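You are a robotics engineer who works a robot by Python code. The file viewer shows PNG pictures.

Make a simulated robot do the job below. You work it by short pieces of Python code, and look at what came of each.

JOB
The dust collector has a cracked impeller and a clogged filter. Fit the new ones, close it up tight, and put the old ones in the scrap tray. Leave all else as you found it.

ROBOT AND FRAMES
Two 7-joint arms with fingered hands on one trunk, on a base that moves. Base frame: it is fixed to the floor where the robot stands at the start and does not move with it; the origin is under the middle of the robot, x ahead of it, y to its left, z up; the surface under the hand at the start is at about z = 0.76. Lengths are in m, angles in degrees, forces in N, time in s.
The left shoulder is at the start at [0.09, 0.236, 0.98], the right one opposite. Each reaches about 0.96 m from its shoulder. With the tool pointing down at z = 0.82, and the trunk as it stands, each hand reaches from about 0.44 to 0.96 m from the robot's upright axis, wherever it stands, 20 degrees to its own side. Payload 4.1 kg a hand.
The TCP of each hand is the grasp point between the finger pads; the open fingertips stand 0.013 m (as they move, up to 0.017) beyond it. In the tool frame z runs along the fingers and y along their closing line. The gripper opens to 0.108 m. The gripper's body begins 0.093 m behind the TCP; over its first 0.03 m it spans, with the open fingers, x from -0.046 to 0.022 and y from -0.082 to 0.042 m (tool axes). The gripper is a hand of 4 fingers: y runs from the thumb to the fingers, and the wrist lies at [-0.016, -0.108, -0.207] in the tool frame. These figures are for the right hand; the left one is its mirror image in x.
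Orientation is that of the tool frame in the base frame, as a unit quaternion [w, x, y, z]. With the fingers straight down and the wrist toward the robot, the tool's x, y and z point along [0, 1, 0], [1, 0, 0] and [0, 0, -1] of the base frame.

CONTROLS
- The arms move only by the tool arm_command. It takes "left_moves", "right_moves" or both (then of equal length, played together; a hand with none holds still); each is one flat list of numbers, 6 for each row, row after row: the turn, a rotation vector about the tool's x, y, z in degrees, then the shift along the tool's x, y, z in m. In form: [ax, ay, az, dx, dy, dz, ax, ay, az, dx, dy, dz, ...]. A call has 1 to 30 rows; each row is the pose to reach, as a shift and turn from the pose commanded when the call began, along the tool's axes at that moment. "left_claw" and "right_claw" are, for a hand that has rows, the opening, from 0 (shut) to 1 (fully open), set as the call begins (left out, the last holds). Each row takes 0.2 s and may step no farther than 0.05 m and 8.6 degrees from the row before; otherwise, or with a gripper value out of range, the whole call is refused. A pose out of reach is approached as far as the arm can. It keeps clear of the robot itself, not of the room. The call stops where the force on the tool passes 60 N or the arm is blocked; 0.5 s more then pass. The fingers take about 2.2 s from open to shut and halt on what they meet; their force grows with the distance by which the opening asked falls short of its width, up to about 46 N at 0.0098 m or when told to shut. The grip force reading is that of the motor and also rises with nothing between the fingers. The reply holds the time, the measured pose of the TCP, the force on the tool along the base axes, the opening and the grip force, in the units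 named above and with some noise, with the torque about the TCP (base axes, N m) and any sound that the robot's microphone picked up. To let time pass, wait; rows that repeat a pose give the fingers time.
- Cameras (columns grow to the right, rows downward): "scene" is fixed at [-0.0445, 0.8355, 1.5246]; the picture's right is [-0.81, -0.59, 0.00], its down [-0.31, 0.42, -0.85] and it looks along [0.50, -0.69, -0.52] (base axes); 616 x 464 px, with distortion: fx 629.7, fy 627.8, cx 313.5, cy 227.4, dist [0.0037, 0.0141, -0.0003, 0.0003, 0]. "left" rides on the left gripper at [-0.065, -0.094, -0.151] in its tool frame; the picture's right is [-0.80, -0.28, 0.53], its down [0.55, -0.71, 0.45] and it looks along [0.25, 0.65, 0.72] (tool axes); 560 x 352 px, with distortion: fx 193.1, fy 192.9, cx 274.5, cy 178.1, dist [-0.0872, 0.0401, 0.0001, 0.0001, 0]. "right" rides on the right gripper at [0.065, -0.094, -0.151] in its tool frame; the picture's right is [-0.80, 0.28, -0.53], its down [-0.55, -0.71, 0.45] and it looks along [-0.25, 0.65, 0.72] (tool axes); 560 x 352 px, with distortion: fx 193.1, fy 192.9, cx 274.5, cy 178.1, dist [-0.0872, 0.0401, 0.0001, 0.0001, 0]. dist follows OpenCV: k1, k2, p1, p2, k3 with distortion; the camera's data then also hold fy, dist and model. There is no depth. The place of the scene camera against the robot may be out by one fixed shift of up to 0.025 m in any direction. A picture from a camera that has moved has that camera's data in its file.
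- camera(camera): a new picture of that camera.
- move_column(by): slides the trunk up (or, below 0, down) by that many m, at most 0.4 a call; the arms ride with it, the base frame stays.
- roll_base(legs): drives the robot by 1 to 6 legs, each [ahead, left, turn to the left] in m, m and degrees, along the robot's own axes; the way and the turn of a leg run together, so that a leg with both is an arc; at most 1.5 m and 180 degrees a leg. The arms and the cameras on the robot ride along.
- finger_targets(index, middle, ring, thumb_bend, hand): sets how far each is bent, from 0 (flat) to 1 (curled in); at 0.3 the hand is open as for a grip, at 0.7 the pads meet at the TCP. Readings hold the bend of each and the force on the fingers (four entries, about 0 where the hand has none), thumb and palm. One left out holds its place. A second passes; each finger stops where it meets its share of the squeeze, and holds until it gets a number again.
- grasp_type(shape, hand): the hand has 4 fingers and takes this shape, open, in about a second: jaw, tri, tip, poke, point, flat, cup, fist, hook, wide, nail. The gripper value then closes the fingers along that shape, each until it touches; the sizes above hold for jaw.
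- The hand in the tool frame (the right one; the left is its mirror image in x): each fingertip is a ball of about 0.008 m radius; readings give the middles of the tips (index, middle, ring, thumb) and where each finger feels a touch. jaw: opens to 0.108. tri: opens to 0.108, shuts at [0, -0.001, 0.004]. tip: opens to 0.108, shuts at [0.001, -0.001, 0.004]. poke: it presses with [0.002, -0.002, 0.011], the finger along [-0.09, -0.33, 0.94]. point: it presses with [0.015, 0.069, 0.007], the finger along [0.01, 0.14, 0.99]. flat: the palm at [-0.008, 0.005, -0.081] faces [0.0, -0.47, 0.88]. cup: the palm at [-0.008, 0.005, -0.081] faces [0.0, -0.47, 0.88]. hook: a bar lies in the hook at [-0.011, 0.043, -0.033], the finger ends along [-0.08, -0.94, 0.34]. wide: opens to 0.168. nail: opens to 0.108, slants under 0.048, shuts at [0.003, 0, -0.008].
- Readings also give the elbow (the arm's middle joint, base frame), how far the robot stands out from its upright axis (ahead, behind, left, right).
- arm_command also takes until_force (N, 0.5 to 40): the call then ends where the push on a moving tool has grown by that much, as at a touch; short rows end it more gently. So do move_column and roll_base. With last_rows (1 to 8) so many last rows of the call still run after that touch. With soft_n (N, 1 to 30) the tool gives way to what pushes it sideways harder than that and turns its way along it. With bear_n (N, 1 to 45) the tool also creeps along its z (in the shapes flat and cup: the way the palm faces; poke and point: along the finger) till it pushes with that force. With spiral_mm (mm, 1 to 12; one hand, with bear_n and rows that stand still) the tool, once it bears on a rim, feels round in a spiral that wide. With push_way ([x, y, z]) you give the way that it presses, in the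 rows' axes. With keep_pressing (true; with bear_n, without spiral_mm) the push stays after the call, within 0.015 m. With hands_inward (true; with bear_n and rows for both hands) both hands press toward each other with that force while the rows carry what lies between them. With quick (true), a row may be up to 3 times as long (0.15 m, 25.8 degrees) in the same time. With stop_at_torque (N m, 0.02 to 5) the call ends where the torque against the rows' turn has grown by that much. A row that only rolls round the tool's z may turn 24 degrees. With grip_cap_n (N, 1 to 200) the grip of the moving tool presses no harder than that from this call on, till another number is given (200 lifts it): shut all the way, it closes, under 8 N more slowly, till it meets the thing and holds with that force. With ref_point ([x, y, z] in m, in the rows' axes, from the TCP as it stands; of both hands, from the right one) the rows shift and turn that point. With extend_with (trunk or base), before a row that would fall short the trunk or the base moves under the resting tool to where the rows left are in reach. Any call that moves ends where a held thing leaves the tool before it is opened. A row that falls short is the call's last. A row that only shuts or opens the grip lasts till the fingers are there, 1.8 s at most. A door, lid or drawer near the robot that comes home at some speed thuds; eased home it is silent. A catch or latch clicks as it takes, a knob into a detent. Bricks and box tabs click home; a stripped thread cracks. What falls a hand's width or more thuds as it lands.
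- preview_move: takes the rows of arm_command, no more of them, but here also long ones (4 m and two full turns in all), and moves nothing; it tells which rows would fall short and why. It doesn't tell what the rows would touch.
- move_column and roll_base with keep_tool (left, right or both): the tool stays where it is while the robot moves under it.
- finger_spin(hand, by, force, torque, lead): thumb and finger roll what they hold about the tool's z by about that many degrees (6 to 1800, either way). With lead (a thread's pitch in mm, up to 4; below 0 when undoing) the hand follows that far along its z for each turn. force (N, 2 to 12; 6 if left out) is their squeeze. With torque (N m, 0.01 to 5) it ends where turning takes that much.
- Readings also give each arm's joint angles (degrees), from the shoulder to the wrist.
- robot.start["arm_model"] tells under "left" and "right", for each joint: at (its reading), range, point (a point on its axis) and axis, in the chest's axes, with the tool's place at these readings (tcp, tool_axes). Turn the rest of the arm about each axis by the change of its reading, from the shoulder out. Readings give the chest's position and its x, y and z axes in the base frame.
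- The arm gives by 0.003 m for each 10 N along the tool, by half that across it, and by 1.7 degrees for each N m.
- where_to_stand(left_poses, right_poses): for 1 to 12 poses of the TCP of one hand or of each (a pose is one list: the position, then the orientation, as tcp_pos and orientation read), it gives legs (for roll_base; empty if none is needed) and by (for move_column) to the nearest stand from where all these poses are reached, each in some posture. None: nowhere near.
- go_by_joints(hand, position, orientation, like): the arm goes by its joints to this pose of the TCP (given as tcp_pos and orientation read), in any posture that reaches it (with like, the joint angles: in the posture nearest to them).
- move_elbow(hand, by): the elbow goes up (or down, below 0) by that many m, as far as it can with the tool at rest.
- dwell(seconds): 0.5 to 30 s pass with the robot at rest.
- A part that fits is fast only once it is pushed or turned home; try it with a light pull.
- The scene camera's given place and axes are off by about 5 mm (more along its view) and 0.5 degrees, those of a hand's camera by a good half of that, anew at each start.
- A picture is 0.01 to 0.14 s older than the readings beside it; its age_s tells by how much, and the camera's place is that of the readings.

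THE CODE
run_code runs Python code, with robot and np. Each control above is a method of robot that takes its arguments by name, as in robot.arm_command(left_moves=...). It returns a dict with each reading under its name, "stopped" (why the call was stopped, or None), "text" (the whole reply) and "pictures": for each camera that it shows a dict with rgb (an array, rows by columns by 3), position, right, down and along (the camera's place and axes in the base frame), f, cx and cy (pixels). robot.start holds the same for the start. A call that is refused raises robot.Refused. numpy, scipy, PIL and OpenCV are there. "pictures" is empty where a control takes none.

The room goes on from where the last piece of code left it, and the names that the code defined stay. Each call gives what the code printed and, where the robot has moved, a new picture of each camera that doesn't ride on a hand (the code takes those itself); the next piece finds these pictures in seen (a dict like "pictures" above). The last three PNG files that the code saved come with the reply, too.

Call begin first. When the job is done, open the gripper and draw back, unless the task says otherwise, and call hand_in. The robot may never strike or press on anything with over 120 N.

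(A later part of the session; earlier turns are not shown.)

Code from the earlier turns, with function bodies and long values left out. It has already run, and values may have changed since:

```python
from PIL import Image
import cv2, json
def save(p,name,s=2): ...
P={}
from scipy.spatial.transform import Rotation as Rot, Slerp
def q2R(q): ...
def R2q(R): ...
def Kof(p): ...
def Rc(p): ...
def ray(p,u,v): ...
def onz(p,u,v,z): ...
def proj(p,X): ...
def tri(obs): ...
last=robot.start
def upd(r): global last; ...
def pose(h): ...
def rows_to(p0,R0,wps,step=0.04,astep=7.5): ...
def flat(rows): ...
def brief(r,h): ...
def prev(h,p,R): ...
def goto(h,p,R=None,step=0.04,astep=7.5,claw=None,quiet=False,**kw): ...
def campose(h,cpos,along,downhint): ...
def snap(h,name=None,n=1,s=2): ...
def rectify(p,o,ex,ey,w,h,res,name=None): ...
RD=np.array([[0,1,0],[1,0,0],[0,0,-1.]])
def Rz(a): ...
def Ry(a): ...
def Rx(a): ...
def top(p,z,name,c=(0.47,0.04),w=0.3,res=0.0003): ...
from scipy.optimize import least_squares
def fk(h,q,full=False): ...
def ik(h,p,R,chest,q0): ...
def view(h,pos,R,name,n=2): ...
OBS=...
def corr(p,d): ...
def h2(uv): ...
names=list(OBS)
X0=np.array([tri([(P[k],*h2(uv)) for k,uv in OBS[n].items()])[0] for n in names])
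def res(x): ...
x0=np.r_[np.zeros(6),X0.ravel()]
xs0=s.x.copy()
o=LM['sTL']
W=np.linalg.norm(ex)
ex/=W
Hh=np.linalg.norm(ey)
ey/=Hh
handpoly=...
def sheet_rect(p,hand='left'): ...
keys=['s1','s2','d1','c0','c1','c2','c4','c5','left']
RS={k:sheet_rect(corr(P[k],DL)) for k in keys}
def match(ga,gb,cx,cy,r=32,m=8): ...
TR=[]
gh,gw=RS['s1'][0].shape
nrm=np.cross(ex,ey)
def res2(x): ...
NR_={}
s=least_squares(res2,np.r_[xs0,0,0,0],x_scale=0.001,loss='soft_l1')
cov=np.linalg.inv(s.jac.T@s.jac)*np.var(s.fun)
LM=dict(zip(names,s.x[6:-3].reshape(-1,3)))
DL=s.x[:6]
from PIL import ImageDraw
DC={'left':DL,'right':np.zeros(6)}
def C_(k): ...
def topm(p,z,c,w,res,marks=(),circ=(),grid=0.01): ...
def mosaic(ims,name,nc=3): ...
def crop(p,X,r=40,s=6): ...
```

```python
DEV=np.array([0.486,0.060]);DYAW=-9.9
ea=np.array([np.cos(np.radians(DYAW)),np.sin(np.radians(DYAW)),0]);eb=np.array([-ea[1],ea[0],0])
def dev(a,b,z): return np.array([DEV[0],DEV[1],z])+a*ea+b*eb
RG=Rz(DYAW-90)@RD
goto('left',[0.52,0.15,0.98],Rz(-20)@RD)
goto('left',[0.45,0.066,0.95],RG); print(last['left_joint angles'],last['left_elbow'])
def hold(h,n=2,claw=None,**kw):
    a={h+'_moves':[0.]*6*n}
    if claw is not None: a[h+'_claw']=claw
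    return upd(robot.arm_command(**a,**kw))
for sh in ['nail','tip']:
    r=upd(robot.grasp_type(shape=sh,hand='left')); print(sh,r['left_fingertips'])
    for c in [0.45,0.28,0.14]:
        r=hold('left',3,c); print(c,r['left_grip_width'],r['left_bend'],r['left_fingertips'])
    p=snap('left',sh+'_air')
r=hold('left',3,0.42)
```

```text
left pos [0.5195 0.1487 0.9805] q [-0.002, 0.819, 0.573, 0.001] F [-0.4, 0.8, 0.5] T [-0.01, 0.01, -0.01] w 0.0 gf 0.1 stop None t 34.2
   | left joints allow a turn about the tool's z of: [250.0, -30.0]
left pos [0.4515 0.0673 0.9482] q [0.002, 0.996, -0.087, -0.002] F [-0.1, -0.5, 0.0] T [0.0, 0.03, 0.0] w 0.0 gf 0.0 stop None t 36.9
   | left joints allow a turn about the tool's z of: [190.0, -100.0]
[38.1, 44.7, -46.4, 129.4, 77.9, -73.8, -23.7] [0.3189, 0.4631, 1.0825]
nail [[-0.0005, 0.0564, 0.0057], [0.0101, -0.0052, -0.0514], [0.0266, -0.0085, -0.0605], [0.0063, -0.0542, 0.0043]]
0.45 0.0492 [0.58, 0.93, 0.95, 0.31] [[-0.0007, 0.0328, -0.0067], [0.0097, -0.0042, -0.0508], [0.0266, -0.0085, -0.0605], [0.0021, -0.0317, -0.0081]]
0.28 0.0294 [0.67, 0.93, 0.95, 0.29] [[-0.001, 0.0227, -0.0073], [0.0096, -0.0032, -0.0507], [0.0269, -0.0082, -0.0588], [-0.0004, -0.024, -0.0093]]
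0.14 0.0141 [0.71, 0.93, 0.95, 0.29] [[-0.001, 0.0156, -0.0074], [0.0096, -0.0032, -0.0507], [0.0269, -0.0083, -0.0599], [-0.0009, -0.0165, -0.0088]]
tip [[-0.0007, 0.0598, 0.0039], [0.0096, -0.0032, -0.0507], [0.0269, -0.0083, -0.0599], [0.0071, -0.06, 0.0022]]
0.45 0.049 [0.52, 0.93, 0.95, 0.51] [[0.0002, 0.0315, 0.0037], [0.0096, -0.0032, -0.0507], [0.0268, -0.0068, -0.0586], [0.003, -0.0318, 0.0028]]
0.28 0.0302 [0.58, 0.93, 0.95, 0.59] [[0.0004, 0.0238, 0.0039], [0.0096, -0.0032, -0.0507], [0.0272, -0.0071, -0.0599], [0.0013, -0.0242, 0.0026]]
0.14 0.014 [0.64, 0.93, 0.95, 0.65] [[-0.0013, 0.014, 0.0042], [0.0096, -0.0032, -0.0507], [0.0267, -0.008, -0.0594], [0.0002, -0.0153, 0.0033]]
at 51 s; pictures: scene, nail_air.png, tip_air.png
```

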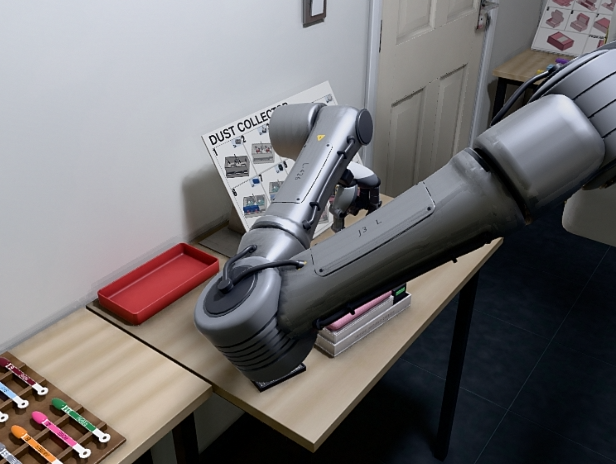

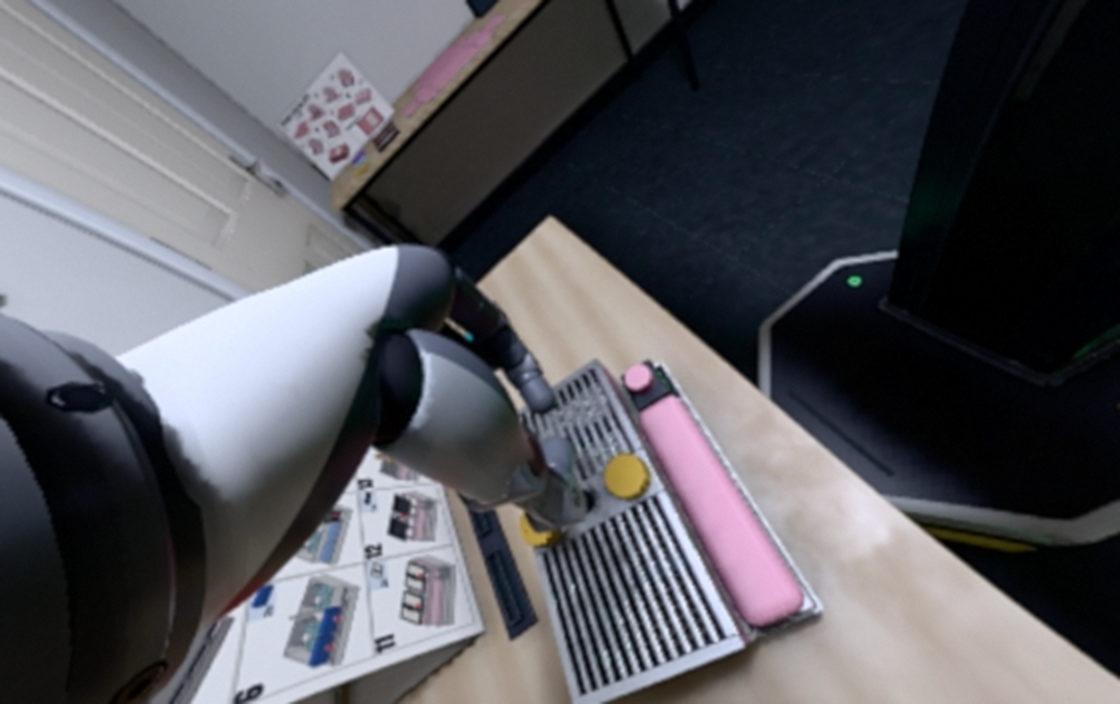

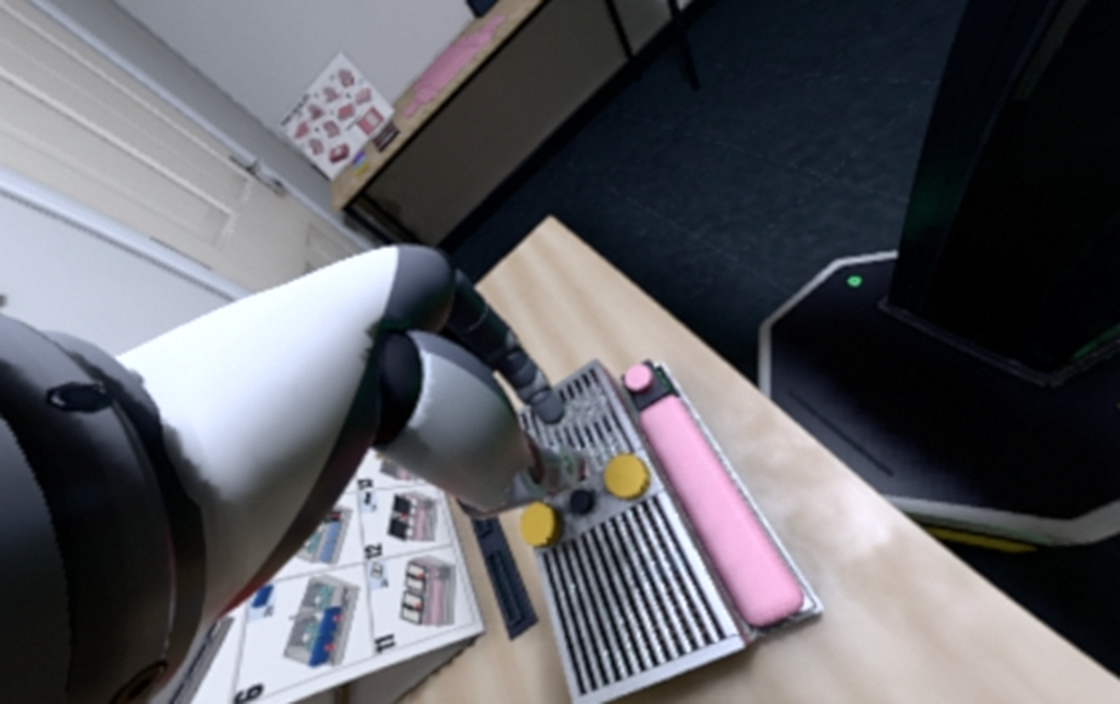

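```python
def fine(h,p,R=None,tol=0.0004,n=3,**kw):
    if R is None: R=pose(h)[1]
    r=goto(h,p,R,quiet=True,**kw)
    for i in range(n):
        if r['stopped']: break
        p0,R0=pose(h)
        if np.linalg.norm(p0-p)<tol and np.degrees(Rot.from_matrix(R0.T@R).magnitude())<0.3: break
        rows=rows_to(p0,R0,[(p,R)]); r=upd(robot.arm_command(**{h+'_moves':flat(rows+[rows[-1]])}))
    brief(r,h); return r
def rel(h,d,step=0.01,rep=0,claw=None,quiet=False,**kw):
    p0,R0=pose(h);rows=rows_to(p0,R0,[(p0+np.array(d),R0)],step);rows+=[rows[-1]]*rep
    a={h+'_moves':flat(rows)}
    if claw is not None: a[h+'_claw']=claw
    r=upd(robot.arm_command(**a,**kw))
    if not quiet or r['stopped']: brief(r,h)
    return r
def fing(h='left'): print(' tips',last[h+'_fingertips'][0],last[h+'_fingertips'][3],'ff',last[h+'_finger forces'],'w',last[h+'_grip_width'],{k:v for k,v in last.items() if 'touch' in k and k.startswith(h) and k in r})
NN=dev(-0.0365,0,0);NF=dev(0.0365,0,0);print(NN,NF)
NN=np.array([0.4497,0.0661,0]);NF=np.array([0.5217,0.0537,0])
TO=np.array([0.001,0,0])
def at(c,z,R=None,off=TO):
    R=RG if R is None else R
    return np.array([c[0],c[1],z])-R@off
fine('left',at(NN,0.875),RG)
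p=snap('left','n0')
r=rel('left',[0,0,-0.026],step=0.002,until_force=2); fing()
print(r['text'])
p=snap('left','n1')
```

```text
[0.45   0.0663 0.    ] [0.522  0.0537 0.    ]
left pos [0.4475 0.067  0.8759] q [0.001, 0.996, -0.087, 0.0] F [0.3, 0.4, -0.6] T [0.01, 0.02, 0.01] w 0.0444 gf 0.0 stop None t 53.6
   | left joints allow a turn about the tool's z of: [240.0, -140.0]
left pos [0.4494 0.0668 0.8582] q [0.001, 0.996, -0.085, 0.002] F [-0.6, -2.5, 9.8] T [0.37, -0.05, -0.03] w 0.047 gf 0.0 stop None t 56.9
   | left joints allow a turn about the tool's z of: [230.0, -140.0]
 tips [-0.0003, 0.0306, 0.0039] [0.0027, -0.0327, 0.0038] ff [0.0, 0.0, 0.0, 0.0, 0.0, 0.0] w 0.047 {}
time: 56.9
left_tcp_pos: [0.4494, 0.0668, 0.8582]
left_orientation: [0.001, 0.996, -0.085, 0.002]
left_wrist_force: [-0.6, -2.5, 9.8]
left_torque: [0.37, -0.05, -0.03]
left_grip_width: 0.047
left_gripper_force: 0.0
left_shape: tip
left_bend: [0.52, 0.93, 0.95, 0.53]
left_finger forces: [0.0, 0.0, 0.0, 0.0, 0.0, 0.0]
left_fingertips: [[-0.0003, 0.0306, 0.0039], [0.0096, -0.0032, -0.0507], [0.0267, -0.008, -0.0594], [0.0027, -0.0327, 0.0038]]
left_joint angles: [32.0, 41.7, -52.4, 121.9, 70.1, -67.9, -31.7]
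left_elbow: [0.2879, 0.4541, 1.0466]
right_tcp_pos: [0.478, -0.4183, 1.3666]
right_orientation: [-0.001, 0.707, 0.707, 0.0]
right_wrist_force: [-1.1, -0.1, 0.0]
right_torque: [0.01, -0.01, 0.03]
right_grip_width: 0.1077
right_gripper_force: 0.2
right_shape: jaw
right_bend: [0.3, 0.3, 0.3, 0.3]
right_finger forces: [0.0, 0.0, 0.1, 0.0, 0.1, 0.1]
right_fingertips: [[0.0089, 0.0612, 0.0039], [-0.0099, 0.0621, 0.004], [-0.0291, 0.0621, -0.0009], [-0.0065, -0.0613, 0.002]]
right_joint angles: [59.7, 104.6, -22.9, 103.2, -79.4, 85.8, -155.9]
right_elbow: [0.1299, -0.598, 1.4164]
left joints allow a turn about the tool's z of: [230.0, -140.0]
trunk travel left (down, up): [-0.79, 0.15]
robot x, y, heading: [-0.0027, 0.002, -0.0]
stands out: [0.56, 0.289, 0.532, 0.675]
chest position: [0.0012, -0.0025, 1.2841]
chest axes: [[1.0, 0.0, -0.0009], [0.0, 1.0, 0.0013], [0.0009, -0.0013, 1.0]]
at 57 s; pictures: scene, n0.png, n1.png
```

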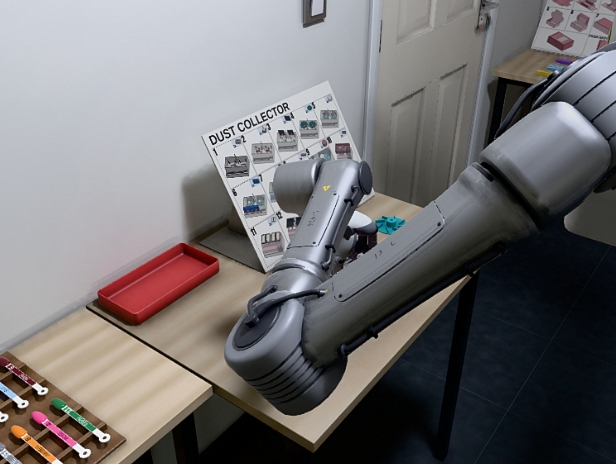

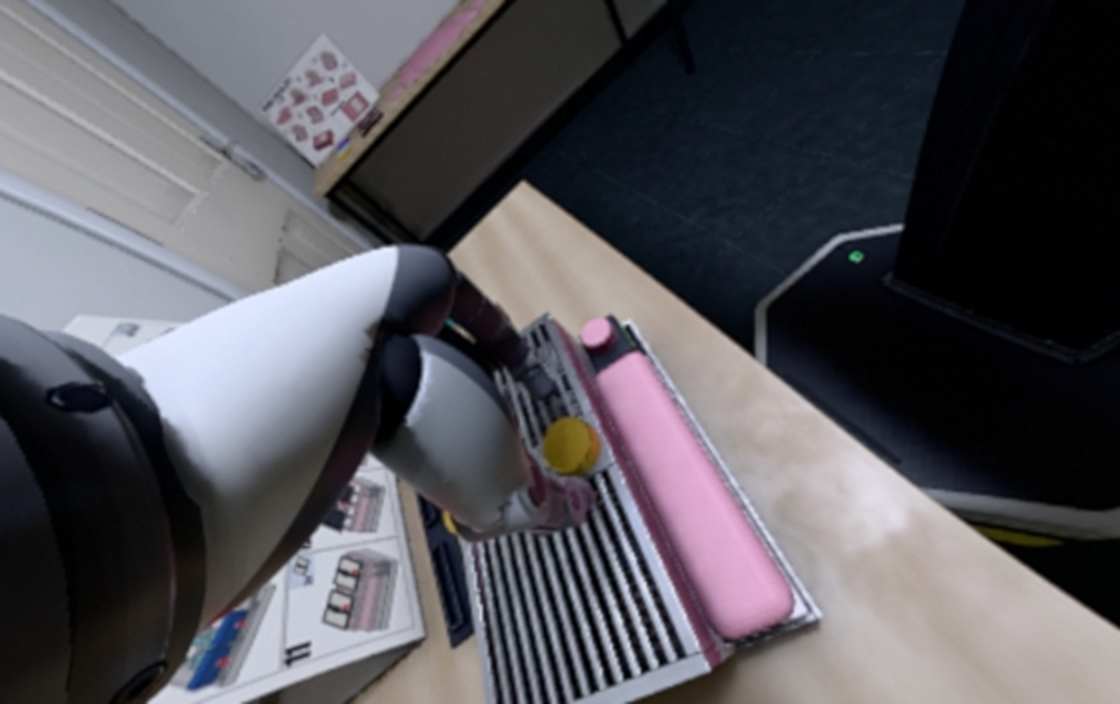

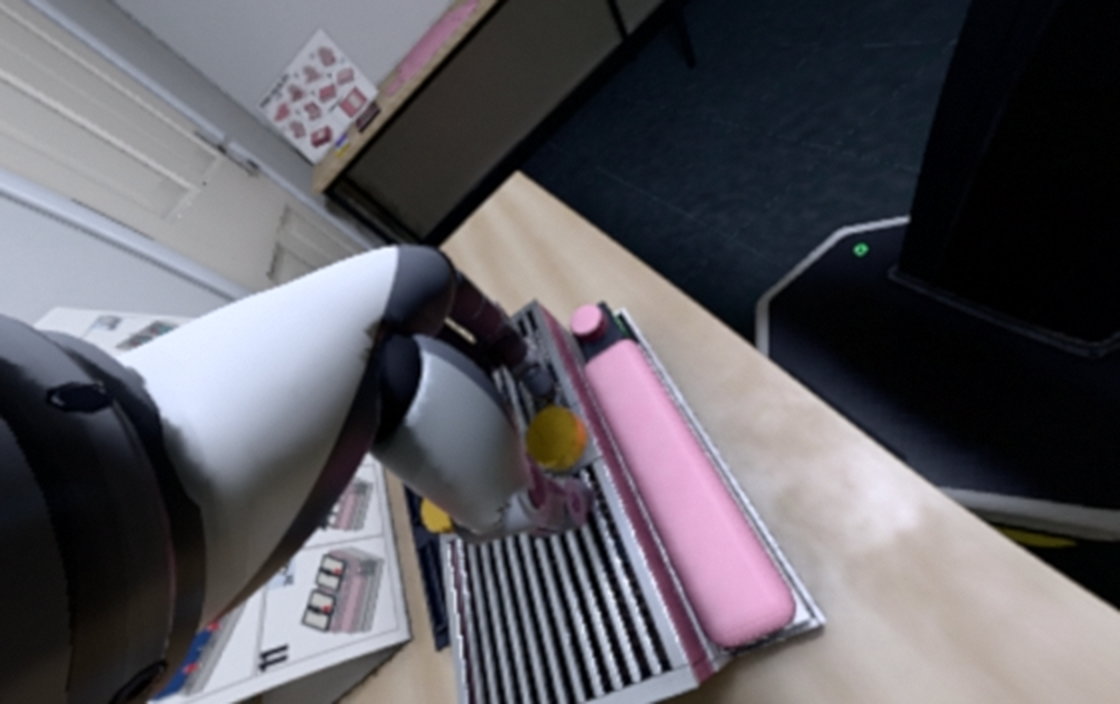

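```python
r=rel('left',[0,0,0.025],rep=1)
r=upd(robot.move_elbow(hand='left',by=0.15)); brief(r,'left'); print(last['left_elbow'],last['left_joint angles'],last['chest position'])
tg=at(NN,0.875)
for i in range(4):
    r=goto('left',tg,RG,quiet=True); e1=(pose('left')[0]-tg)*1000
    r=upd(robot.dwell(seconds=1)); print(e1,(pose('left')[0]-tg)*1000,last['chest position'])
```

```text
left pos [0.4483 0.0675 0.8735] q [0.001, 0.996, -0.087, 0.001] F [-0.2, -0.1, -0.4] T [0.0, 0.0, 0.02] w 0.0448 gf 0.1 stop None t 58.1
   | left joints allow a turn about the tool's z of: [230.0, -140.0]
left pos [0.4481 0.0679 0.8733] q [0.001, 0.996, -0.085, 0.002] F [-0.3, 0.5, 0.5] T [0.0, -0.04, 0.01] w 0.0448 gf 0.1 stop None t 59.5
[0.3673, 0.4757, 1.1956] [58.8, 53.7, -85.6, 124.7, 74.4, -39.3, -20.4] [0.0042, -0.0019, 1.2843]
[0.5851 0.3281 0.7   ] [0.6851 0.4281 0.6   ] [0.0043, -0.0019, 1.2843]
[ 0.1851 -1.0719  0.4   ] [ 0.1851 -0.9719  0.4   ] [0.0043, -0.0019, 1.2843]
[ 1.1851  0.5281 -0.7   ] [ 1.1851  0.3281 -0.6   ] [0.0043, -0.0019, 1.2843]
[-1.6149  0.3281  1.5   ] [-1.6149  0.4281  1.4   ] [0.0043, -0.0019, 1.2843]
at 66 s; pictures: scene
```

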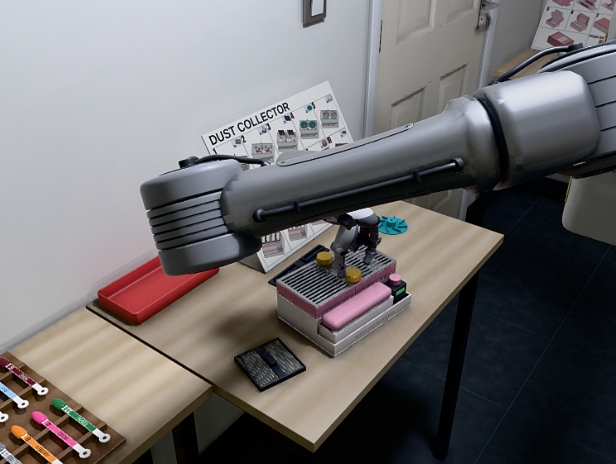

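```python
def step(h,d,n=1,rep=1,**kw):
    R0=pose(h)[1];dd=R0.T@np.array(d,float)
    rows=[[0,0,0]+list(dd*(i+1)/n) for i in range(n)];rows+=[rows[-1]]*rep
    return upd(robot.arm_command(**{h+'_moves':flat(rows)},**kw))
step('left',[0,0,0.02],2)
b=pose('left')[0].copy();c=np.zeros(3)
for d in [[0,0,0]]*3+[[0.0005,0,0]]*4+[[-0.0005,0,0]]*4+[[0,0.0005,0]]*3+[[0,-0.0005,0]]*3+[[0,0,-0.001]]*3+[[0,0,0.001]]*3:
    r=step('left',d);c+=d;print(c*1000,((pose('left')[0]-b)*1000).round(1),r['left_joint angles'],r['time'])
```

```text
[0. 0. 0.] [ 0.3  0.2 -0.3] [60.4, 54.7, -84.4, 127.0, 75.8, -40.7, -18.7] 66.9
[0. 0. 0.] [ 0.3  0.1 -0.4] [60.4, 54.7, -84.4, 127.0, 75.8, -40.7, -18.7] 67.4
[0. 0. 0.] [ 0.2  0.1 -0.4] [60.4, 54.7, -84.4, 127.0, 75.8, -40.7, -18.7] 67.9
[0.5 0.  0. ] [-0.1  0.1  1.1] [60.5, 54.7, -84.4, 126.8, 76.0, -40.7, -19.0] 68.6
[1. 0. 0.] [0.3 0.1 1.3] [60.5, 54.7, -84.3, 126.7, 76.2, -40.7, -19.1] 69.0
[1.5 0.  0. ] [ 2.   0.1 -0.3] [60.5, 54.7, -84.3, 126.6, 76.3, -40.7, -19.3] 69.7
[2. 0. 0.] [1.7 0.4 0.1] [60.5, 54.6, -84.4, 126.5, 76.4, -40.6, -19.4] 70.2
[1.5 0.  0. ] [1.6 0.4 0.1] [60.5, 54.6, -84.4, 126.5, 76.4, -40.6, -19.4] 70.7
[1. 0. 0.] [ 0.7 -0.7 -1.5] [60.4, 54.6, -84.4, 126.6, 76.1, -40.6, -19.3] 71.2
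[0.5 0.  0. ] [ 0.4 -1.2 -1.2] [60.4, 54.6, -84.4, 126.6, 76.0, -40.6, -19.1] 71.7
[0. 0. 0.] [-1.2 -1.3 -1.5] [60.3, 54.7, -84.4, 126.8, 75.8, -40.7, -19.0] 72.2
[0.  0.5 0. ] [-1.1 -1.2 -1.7] [60.3, 54.7, -84.4, 126.8, 75.9, -40.7, -19.0] 72.7
[0. 1. 0.] [-1.   0.2 -0.4] [60.3, 54.8, -84.4, 126.9, 75.9, -40.7, -19.0] 73.2
[0.  1.5 0. ] [-1.   0.2 -0.4] [60.3, 54.8, -84.4, 126.9, 75.9, -40.7, -19.0] 73.7
[0. 1. 0.] [-1.   0.2 -0.4] [60.3, 54.8, -84.4, 126.9, 75.9, -40.7, -19.0] 74.2
[0.  0.5 0. ] [-1.   0.2 -0.4] [60.3, 54.8, -84.4, 126.9, 75.9, -40.7, -19.0] 74.7
[0. 0. 0.] [-0.8 -0.9 -0.9] [60.4, 54.7, -84.4, 127.0, 75.8, -40.7, -18.9] 75.2
[ 0.  0. -1.] [ 0.6 -0.3 -2.2] [60.3, 54.6, -84.4, 126.7, 75.8, -40.6, -19.1] 75.7
[ 0.  0. -2.] [ 0.8 -1.3 -2.7] [60.2, 54.5, -84.4, 126.7, 75.7, -40.6, -19.0] 76.2
[ 0.  0. -3.] [ 0.8 -1.2 -4. ] [60.2, 54.4, -84.5, 126.5, 75.7, -40.6, -19.1] 76.7
[ 0.  0. -2.] [ 0.7 -2.2 -3.1] [60.2, 54.4, -84.5, 126.5, 75.6, -40.6, -18.9] 77.2
[ 0.  0. -1.] [-0.2 -1.  -2.7] [60.2, 54.5, -84.4, 126.6, 75.7, -40.6, -19.0] 77.7
[0. 0. 0.] [ 0.  -1.1 -2. ] [60.3, 54.5, -84.4, 126.8, 75.6, -40.7, -18.8] 78.2
at 78 s; pictures: scene
```

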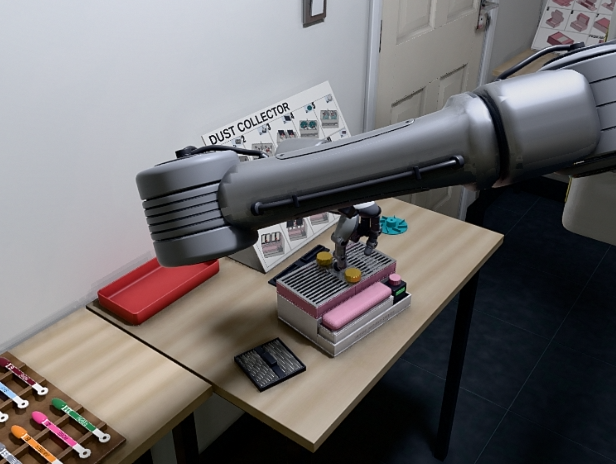

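```python
def settle(h,p,R,tol=0.0007,n=5,verbose=False):
    for i in range(n):
        p0,R0=pose(h);e=np.array(p)-p0;rv=Rot.from_matrix(R0.T@R).as_rotvec()
        if verbose: print('  e',(e*1000).round(1),np.degrees(rv).round(2))
        if np.linalg.norm(e)<tol and np.degrees(np.linalg.norm(rv))<0.4: break
        g=0.5 if np.linalg.norm(e)<0.003 else 0.85
        row=list(np.degrees(rv)*0.6)+list(R0.T@e*g)
        r=upd(robot.arm_command(**{h+'_moves':flat([row,row])}))
    return pose(h)[0]-p
def fine(h,p,R=None,tol=0.0007,n=5,**kw):
    if R is None: R=pose(h)[1]
    r=goto(h,p,R,quiet=True,**kw)
    if r['stopped']: return r
    e=settle(h,p,R,tol,n);print(h,'at',pose(h)[0],'err mm',(e*1000).round(1),'F',last[h+'_wrist_force'],'elbow',last[h+'_elbow']);return r
fine('left',at(NN,0.868),RG)
for i in range(14):
    r=step('left',[0,0,-0.001],1,2);print(r['left_tcp_pos'],r.get('left_mean force'),r['left_torque'],r['left_finger forces'],r['left_grip_width'])
    if r['left_mean force'][2]>2.5: break
p=snap('left','n1')
S1=robot.camera(camera='scene')['pictures']['scene'];crop(S1,[0.46,0.06,0.86],40,10).save('z.png')
```

```text
left at [0.4476 0.0661 0.866 ] err mm [-1.1 -0.2 -2. ] F [0.0, -1.4, -0.1] elbow [0.3694, 0.4766, 1.1915]
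[0.4477, 0.0661, 0.866] [0.3, 0.06, 0.19] [0.03, 0.06, 0.02] [0.0, 0.0, 0.0, 0.1, 0.0, 0.0] 0.0448
[0.4484, 0.065, 0.8663] [-0.02, 0.19, -0.21] [-0.02, -0.01, 0.0] [0.0, 0.0, 0.0, 0.1, 0.0, 0.1] 0.0448
[0.4484, 0.0667, 0.8656] [-0.19, -0.03, 0.09] [0.0, -0.01, 0.0] [0.0, 0.0, 0.0, 0.0, 0.0, 0.0] 0.0448
[0.4484, 0.065, 0.8631] [-0.11, 0.14, 0.12] [0.01, 0.0, 0.03] [0.1, 0.0, 0.0, 0.1, 0.1, 0.1] 0.0448
[0.4481, 0.0658, 0.8626] [-0.07, -0.18, -0.31] [-0.02, -0.01, 0.0] [0.0, 0.1, 0.1, 0.0, 0.1, 0.0] 0.0448
[0.448, 0.066, 0.8604] [-0.07, 0.25, -0.55] [0.01, -0.02, -0.03] [0.0, 0.0, 0.0, 0.1, 0.0, 0.1] 0.0448
[0.4475, 0.0663, 0.8598] [-0.22, 0.38, -0.27] [0.0, -0.01, 0.0] [0.0, 0.0, 0.0, 0.1, 0.0, 0.0] 0.0448
[0.4479, 0.0668, 0.8589] [-0.13, 0.08, 0.24] [-0.08, 0.06, -0.02] [2.1, 0.0, 0.1, 0.1, 0.0, 0.1] 0.0448
[0.4481, 0.0664, 0.8587] [-1.01, 0.33, 4.2] [-0.09, 0.06, 0.02] [3.4, 0.0, 0.0, 0.1, 0.5, 0.0] 0.0448
at 89 s; pictures: scene, n1.png, z.png
```

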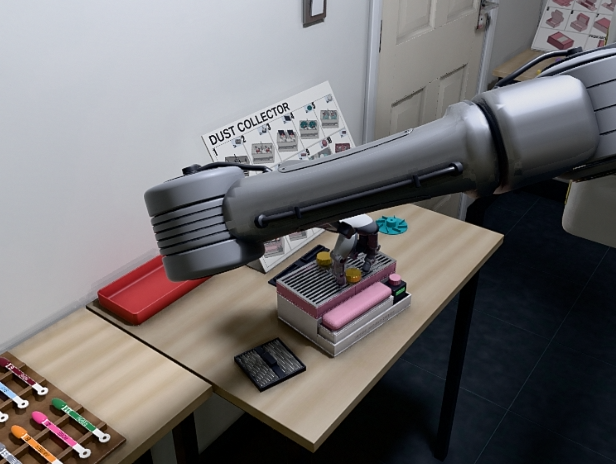

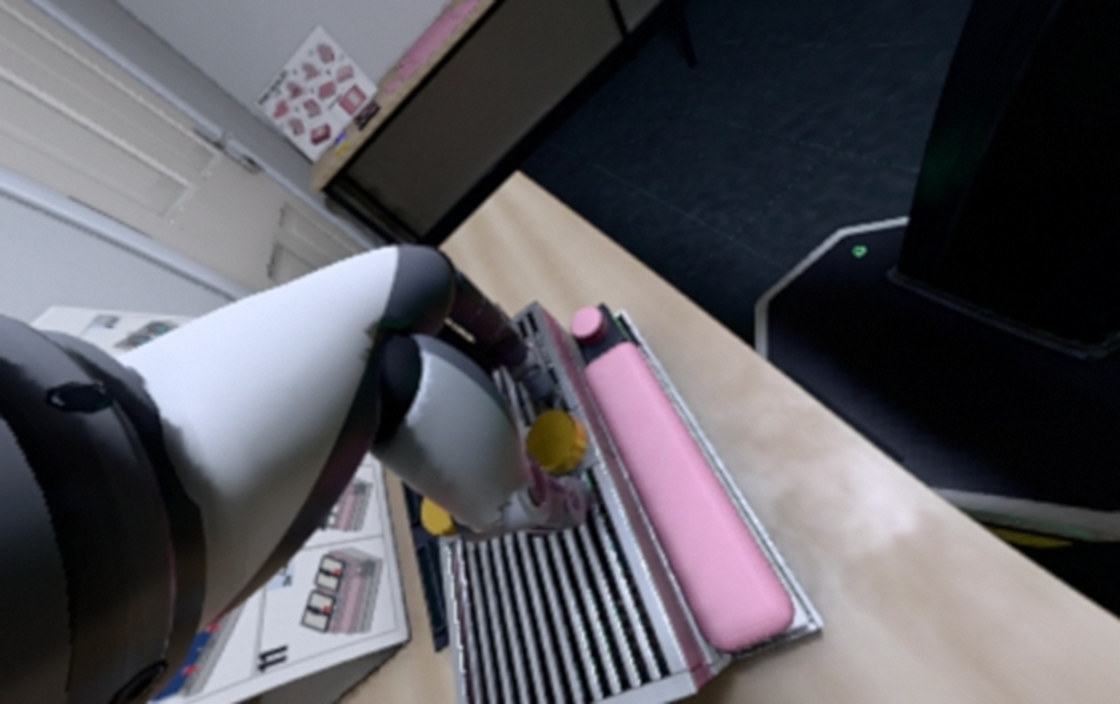

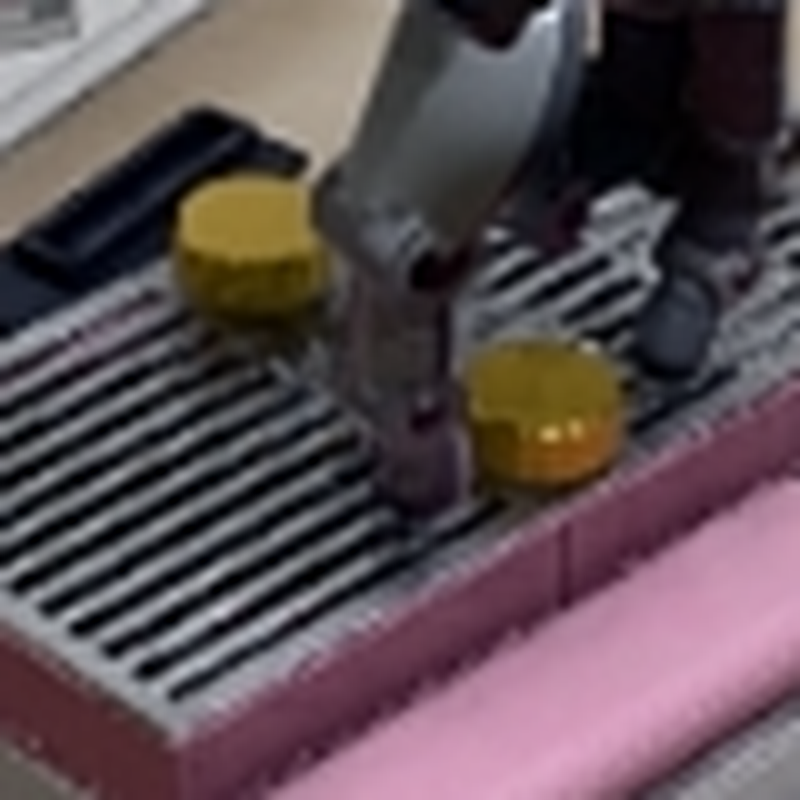

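```python
def ann(p,pts=(),rings=(),balls=(),X=None,r=50,s=8,lines=()):
    u0,v0=proj(p,X)[0];u0=int(u0-r);v0=int(v0-r)
    im=Image.fromarray(p['rgb']).crop((u0,v0,u0+2*r,v0+2*r)).resize((2*r*s,2*r*s),Image.LANCZOS);d=ImageDraw.Draw(im)
    f=lambda Y:(proj(p,Y)-[u0,v0]+0.5)*s
    for q in pts:
        u,v=f(q)[0];d.line([u-6,v,u+6,v],fill=(255,0,0));d.line([u,v-6,u,v+6],fill=(255,0,0))
    th=np.linspace(0,2*np.pi,60)
    for c,rr in rings:
        d.line([tuple(a) for a in f(np.array(c)+rr*np.c_[np.cos(th),np.sin(th),0*th])],fill=(0,255,0))
    for c,rr in balls:
        w=np.array(c)-p['position'];w/=np.linalg.norm(w);e1=np.cross(w,[0,0.3,1]);e1/=np.linalg.norm(e1);e2=np.cross(w,e1)
        d.line([tuple(a) for a in f(np.array(c)+rr*(np.cos(th)[:,None]*e1+np.sin(th)[:,None]*e2))],fill=(0,255,255))
    for l in lines:
        l=np.array(l,float);pp=np.concatenate([np.linspace(l[i],l[i+1],10) for i in range(len(l)-1)])
        d.line([tuple(a) for a in f(pp)],fill=(255,255,0))
    return im
def tips(h='left'):
    p,R=pose(h);return [p+R@np.array(last[h+'_fingertips'][i]) for i in (0,3)]
step('left',[0,0,0.10],4)
p=snap('left','air',n=2);T=tips();print(T)
def bright(p,g=0.6):
    q=dict(p);q['rgb']=(255*(p['rgb']/255.)**g).astype(np.uint8);return q
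ims=[ann(bright(q),balls=[(t,0.008) for t in T],X=np.mean(T,0),r=50,s=7) for q in (p,corr(p,DL))]
ims+=[ann(bright(q),rings=[([NN[0],NN[1],0.8545],0.015),([NN[0],NN[1],0.842],0.015)],X=[NN[0],NN[1],0.85],r=50,s=7) for q in (P['n1'],corr(P['n1'],DL))]
mosaic(ims,'m1.png',2)
```

```text
[array([0.4448, 0.0362, 0.9536]), array([0.4577, 0.0969, 0.9551])]
at 90 s; pictures: scene, air.png, m1.png
```

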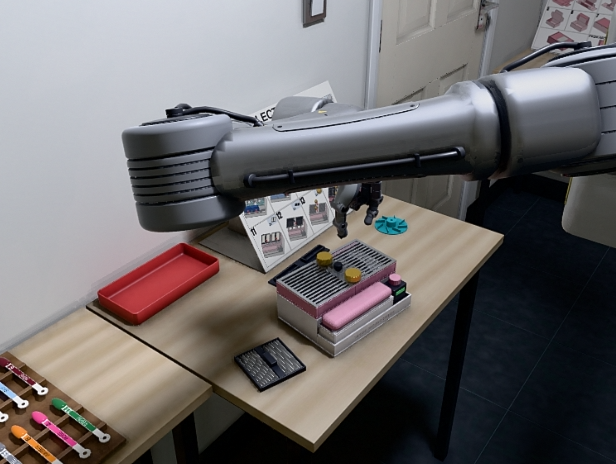

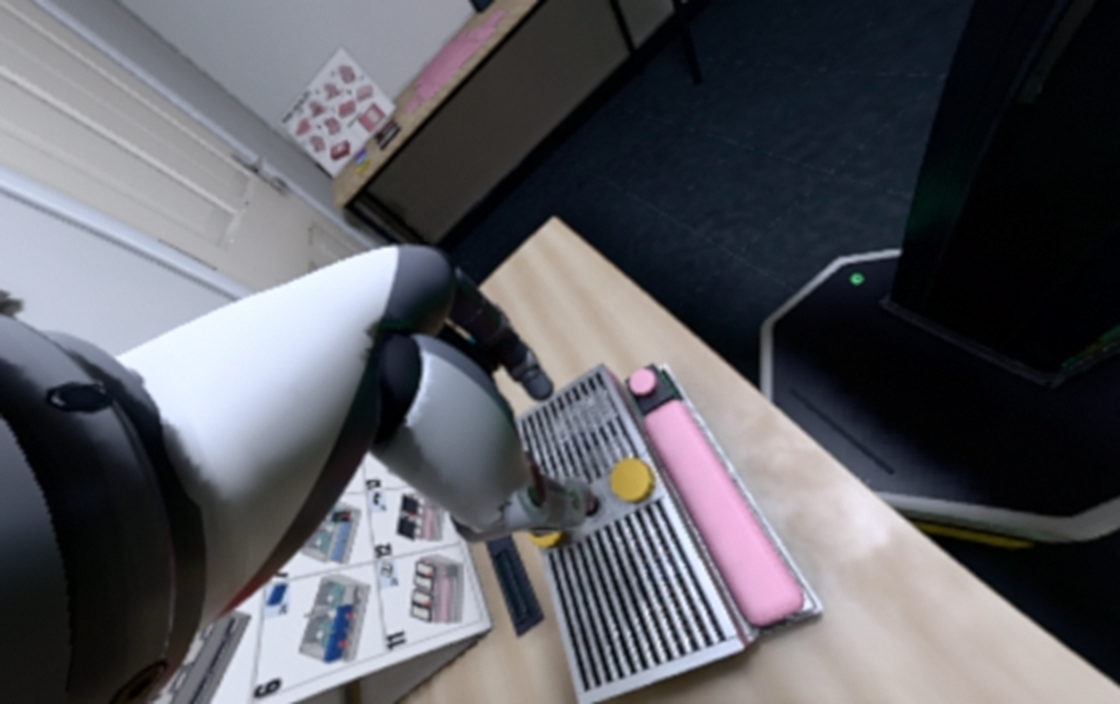

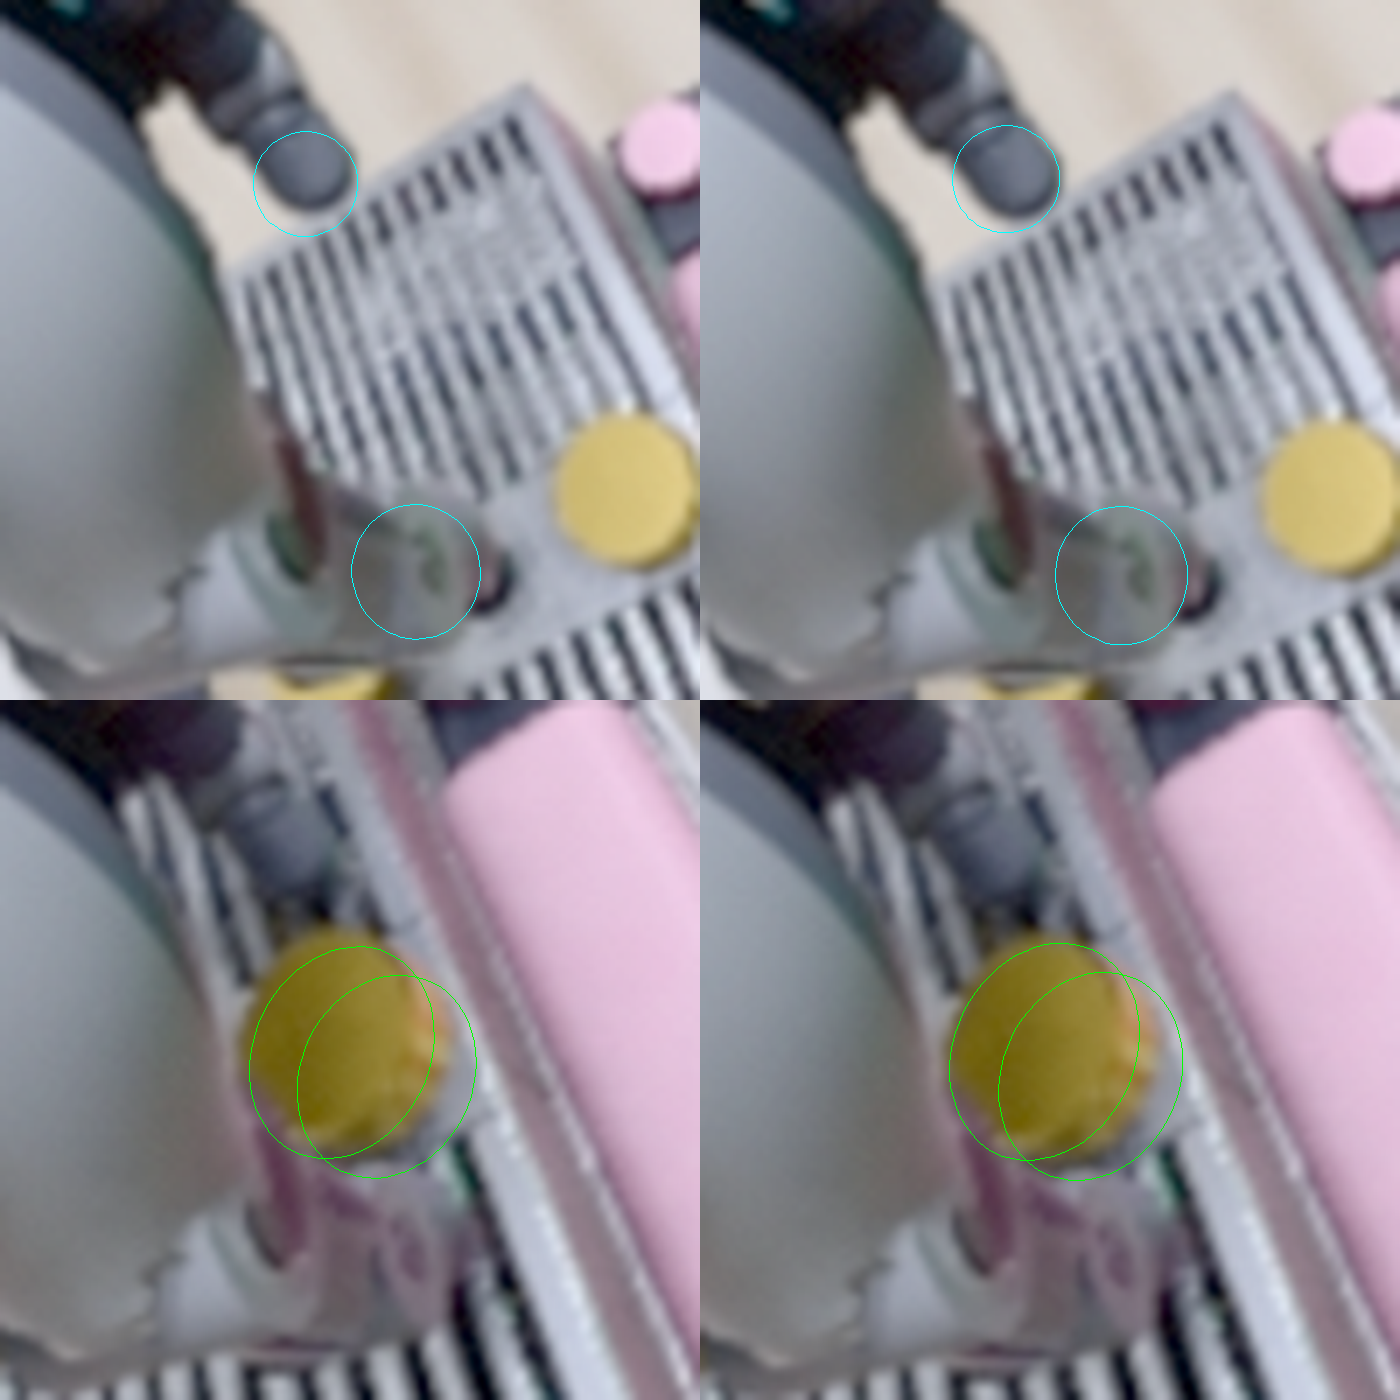

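```python
G4=[LM[k] for k in ['gFL','gFR','gNR','gNL','gFL']]
ims=[]
for k in ['air','n1','c2','tip_air']:
    q=corr(P[k],DL)
    ims.append(ann(q,pts=[LM[n] for n in ['hNL','hFL','sBL','pink','knob']],rings=[(LM['nutN'],0.015),(LM['nutF'],0.015),(LM['pink'],0.0095)],lines=[G4],X=[0.475,0.08,0.84],r=100,s=4))
mosaic(ims,'m1.png',2)
```

```text
at 90 s; pictures: m1.png
```

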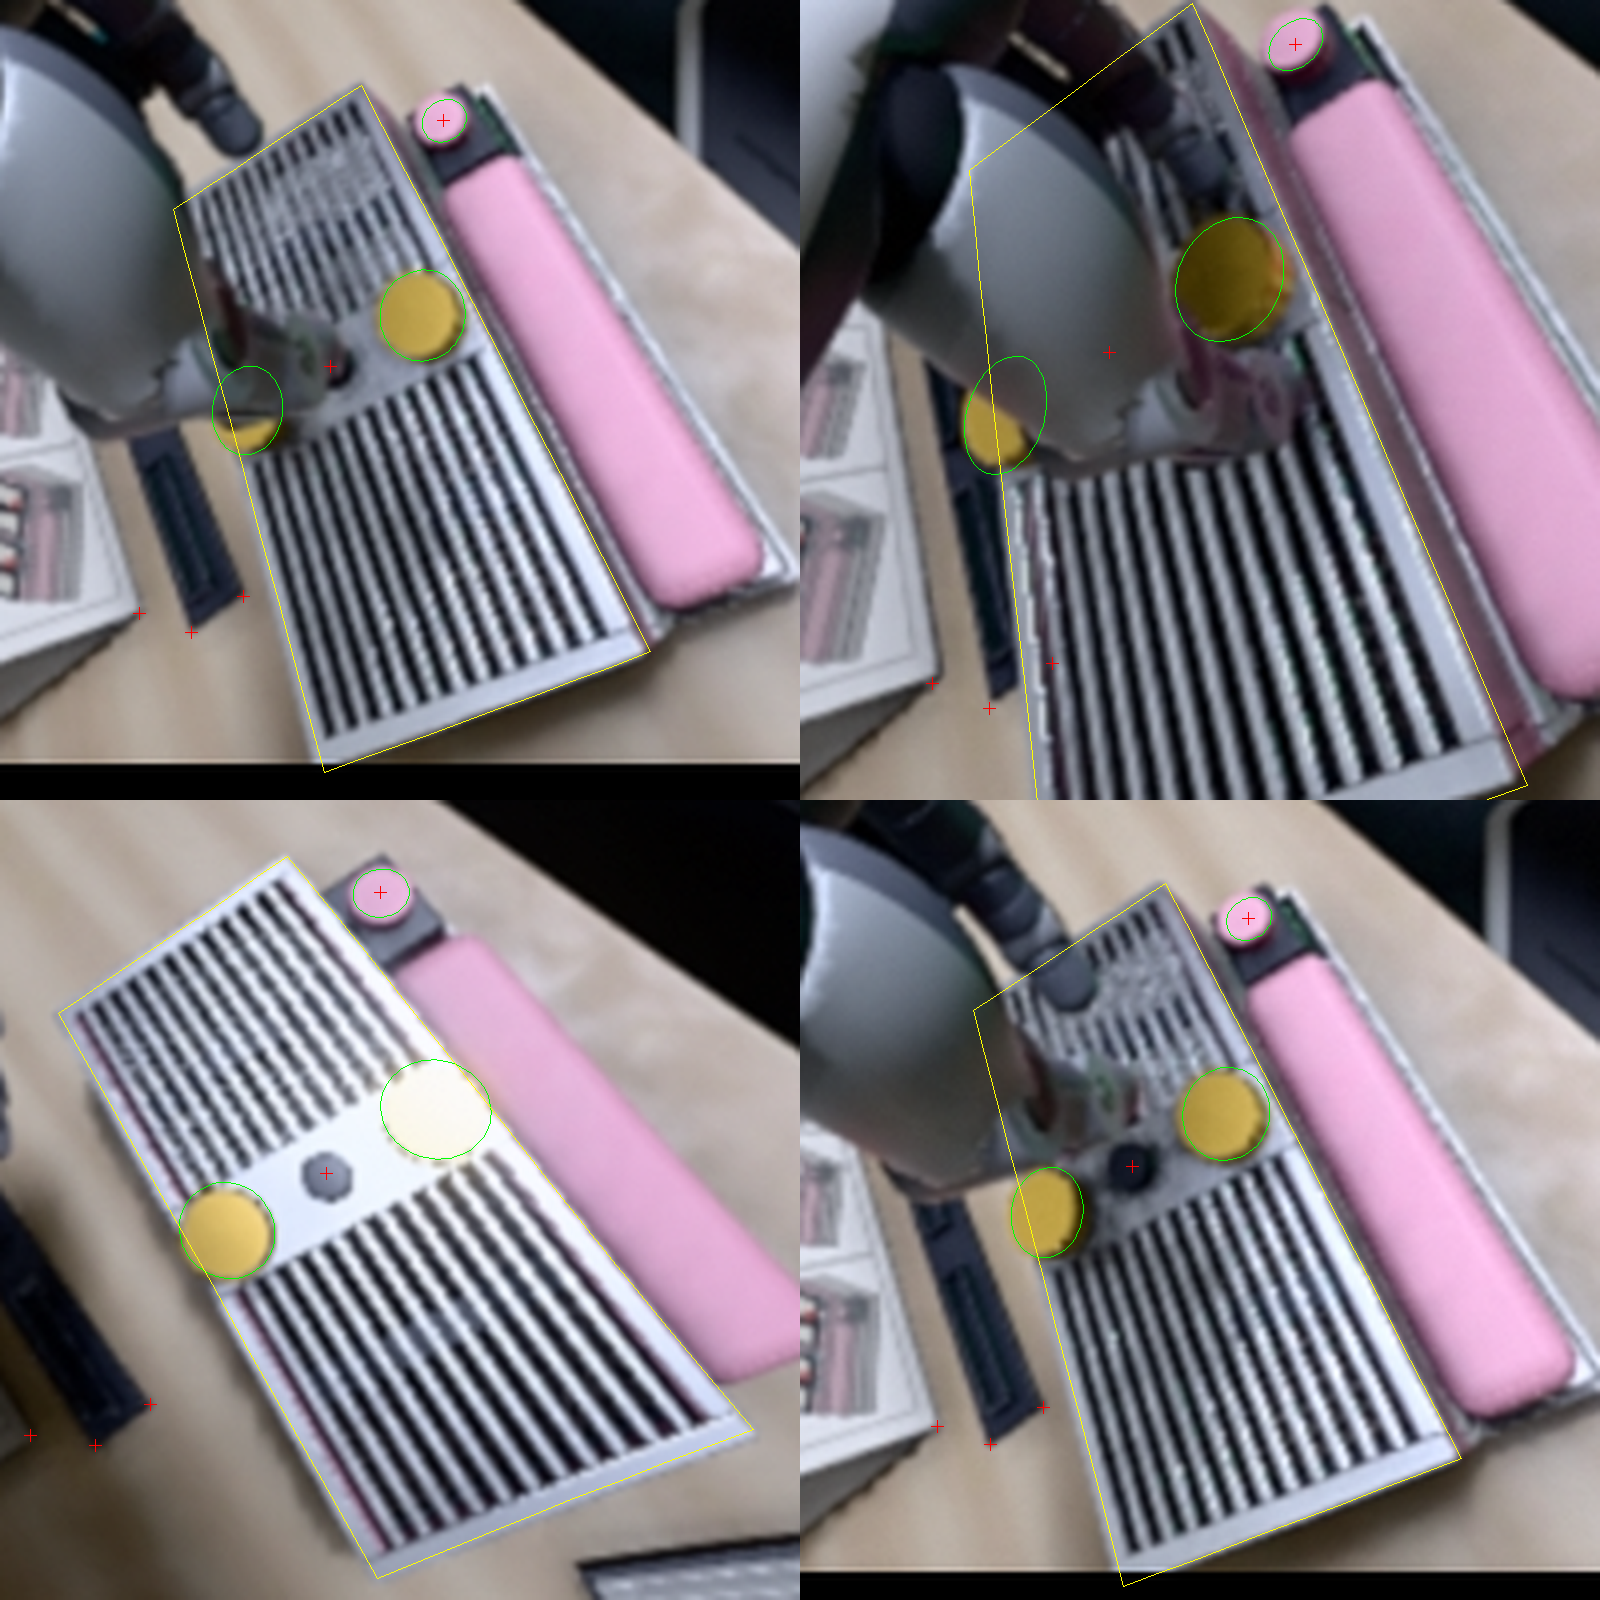

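```python
def touch(h,d,dist,st=0.001,f=2.0,back=0.004,quiet=False):
    d=np.array(d,float);d/=np.linalg.norm(d);n=int(round(dist/st));done=0;r=None
    while done<n:
        k=min(28,n-done);R0=pose(h)[1];dd=R0.T@d
        rows=[[0,0,0]+list(dd*st*(i+1)) for i in range(k)]+[[0,0,0]+list(dd*st*k)]*2
        r=upd(robot.arm_command(**{h+'_moves':flat(rows)},until_force=f));done+=k
        if r['stopped'] or -np.dot(r[h+'_wrist_force'],d)>f+1: break
    p=pose(h)[0].copy()
    if not quiet: print('touch',p,'F',r[h+'_wrist_force'],'T',r[h+'_torque'],'ff',r[h+'_finger forces'],r['stopped'])
    if back: step(h,-d*back,max(1,int(back/0.01)))
    return p
hold('left',2,0.03); print(last['left_fingertips'],last['left_grip_width'])
fine('left',at(NN,0.880),RG,tol=0.0015)
touch('left',[0,0,-1],0.02,back=0.015)
fine('left',dev(-0.048,-0.06,0.88),RG,tol=0.002)
fine('left',dev(-0.048,-0.06,0.868),RG,tol=0.002)
touch('left',[0,0,-1],0.02,back=0.03)
goto('left',[0.42,-0.12,0.89],RG)
fine('left',[0.42,-0.12,0.79],RG,tol=0.002)
touch('left',[0,0,-1],0.025,back=0.03)
```

```text
[[-0.0011, 0.0091, 0.0045], [0.0096, -0.0032, -0.0507], [0.0267, -0.008, -0.0594], [-0.0008, -0.0092, 0.0032]] 0.003
left at [0.449  0.0662 0.8793] err mm [ 0.3 -0.1 -0.7] F [0.3, 0.9, -0.6] elbow [0.3732, 0.4775, 1.1982]
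touch [0.4475 0.0671 0.8741] F [0.2, -0.3, 0.0] T [-0.02, -0.03, 0.03] ff [0.1, 0.1, 0.0, 0.0, 0.0, 0.1] stopped in row 10 (left hand): the force on the tool changed by as much as was asked; the commanded pose now lies on the row's line, as far along as the tool got
left at [0.4288 0.0091 0.8798] err mm [ 0.4 -0.  -0.2] F [0.2, 0.1, 0.4] elbow [0.3915, 0.4422, 1.1705]
left at [0.4283 0.0096 0.8665] err mm [-0.1  0.5 -1.5] F [-0.1, -0.7, 0.3] elbow [0.3866, 0.442, 1.1634]
touch [0.4286 0.0065 0.8598] F [-2.4, 3.6, 38.4] T [-0.8, 0.34, 0.11] ff [0.6, 0.0, 0.1, 0.1, 0.3, 0.0] None
left pos [ 0.4205 -0.1203  0.8893] q [0.001, 0.996, -0.087, -0.003] F [-0.1, 0.3, -0.1] T [0.01, 0.0, 0.03] w 0.0027 gf 0.1 stop None t 104.9
   | left joints allow a turn about the tool's z of: [190.0, -100.0]
left at [ 0.4198 -0.1198  0.791 ] err mm [-0.2  0.2  1. ] F [1.3, 0.7, -0.4] elbow [0.4018, 0.3138, 1.0842]
touch [ 0.4202 -0.1196  0.7737] F [-0.6, -0.7, 0.2] T [0.0, -0.01, 0.02] ff [0.1, 0.1, 0.2, 0.0, 0.0, 0.0] stopped in row 20 (left hand): the force on the tool changed by as much as was asked; the commanded pose now lies on the row's line, as far along as the tool got
at 112 s; pictures: scene
```

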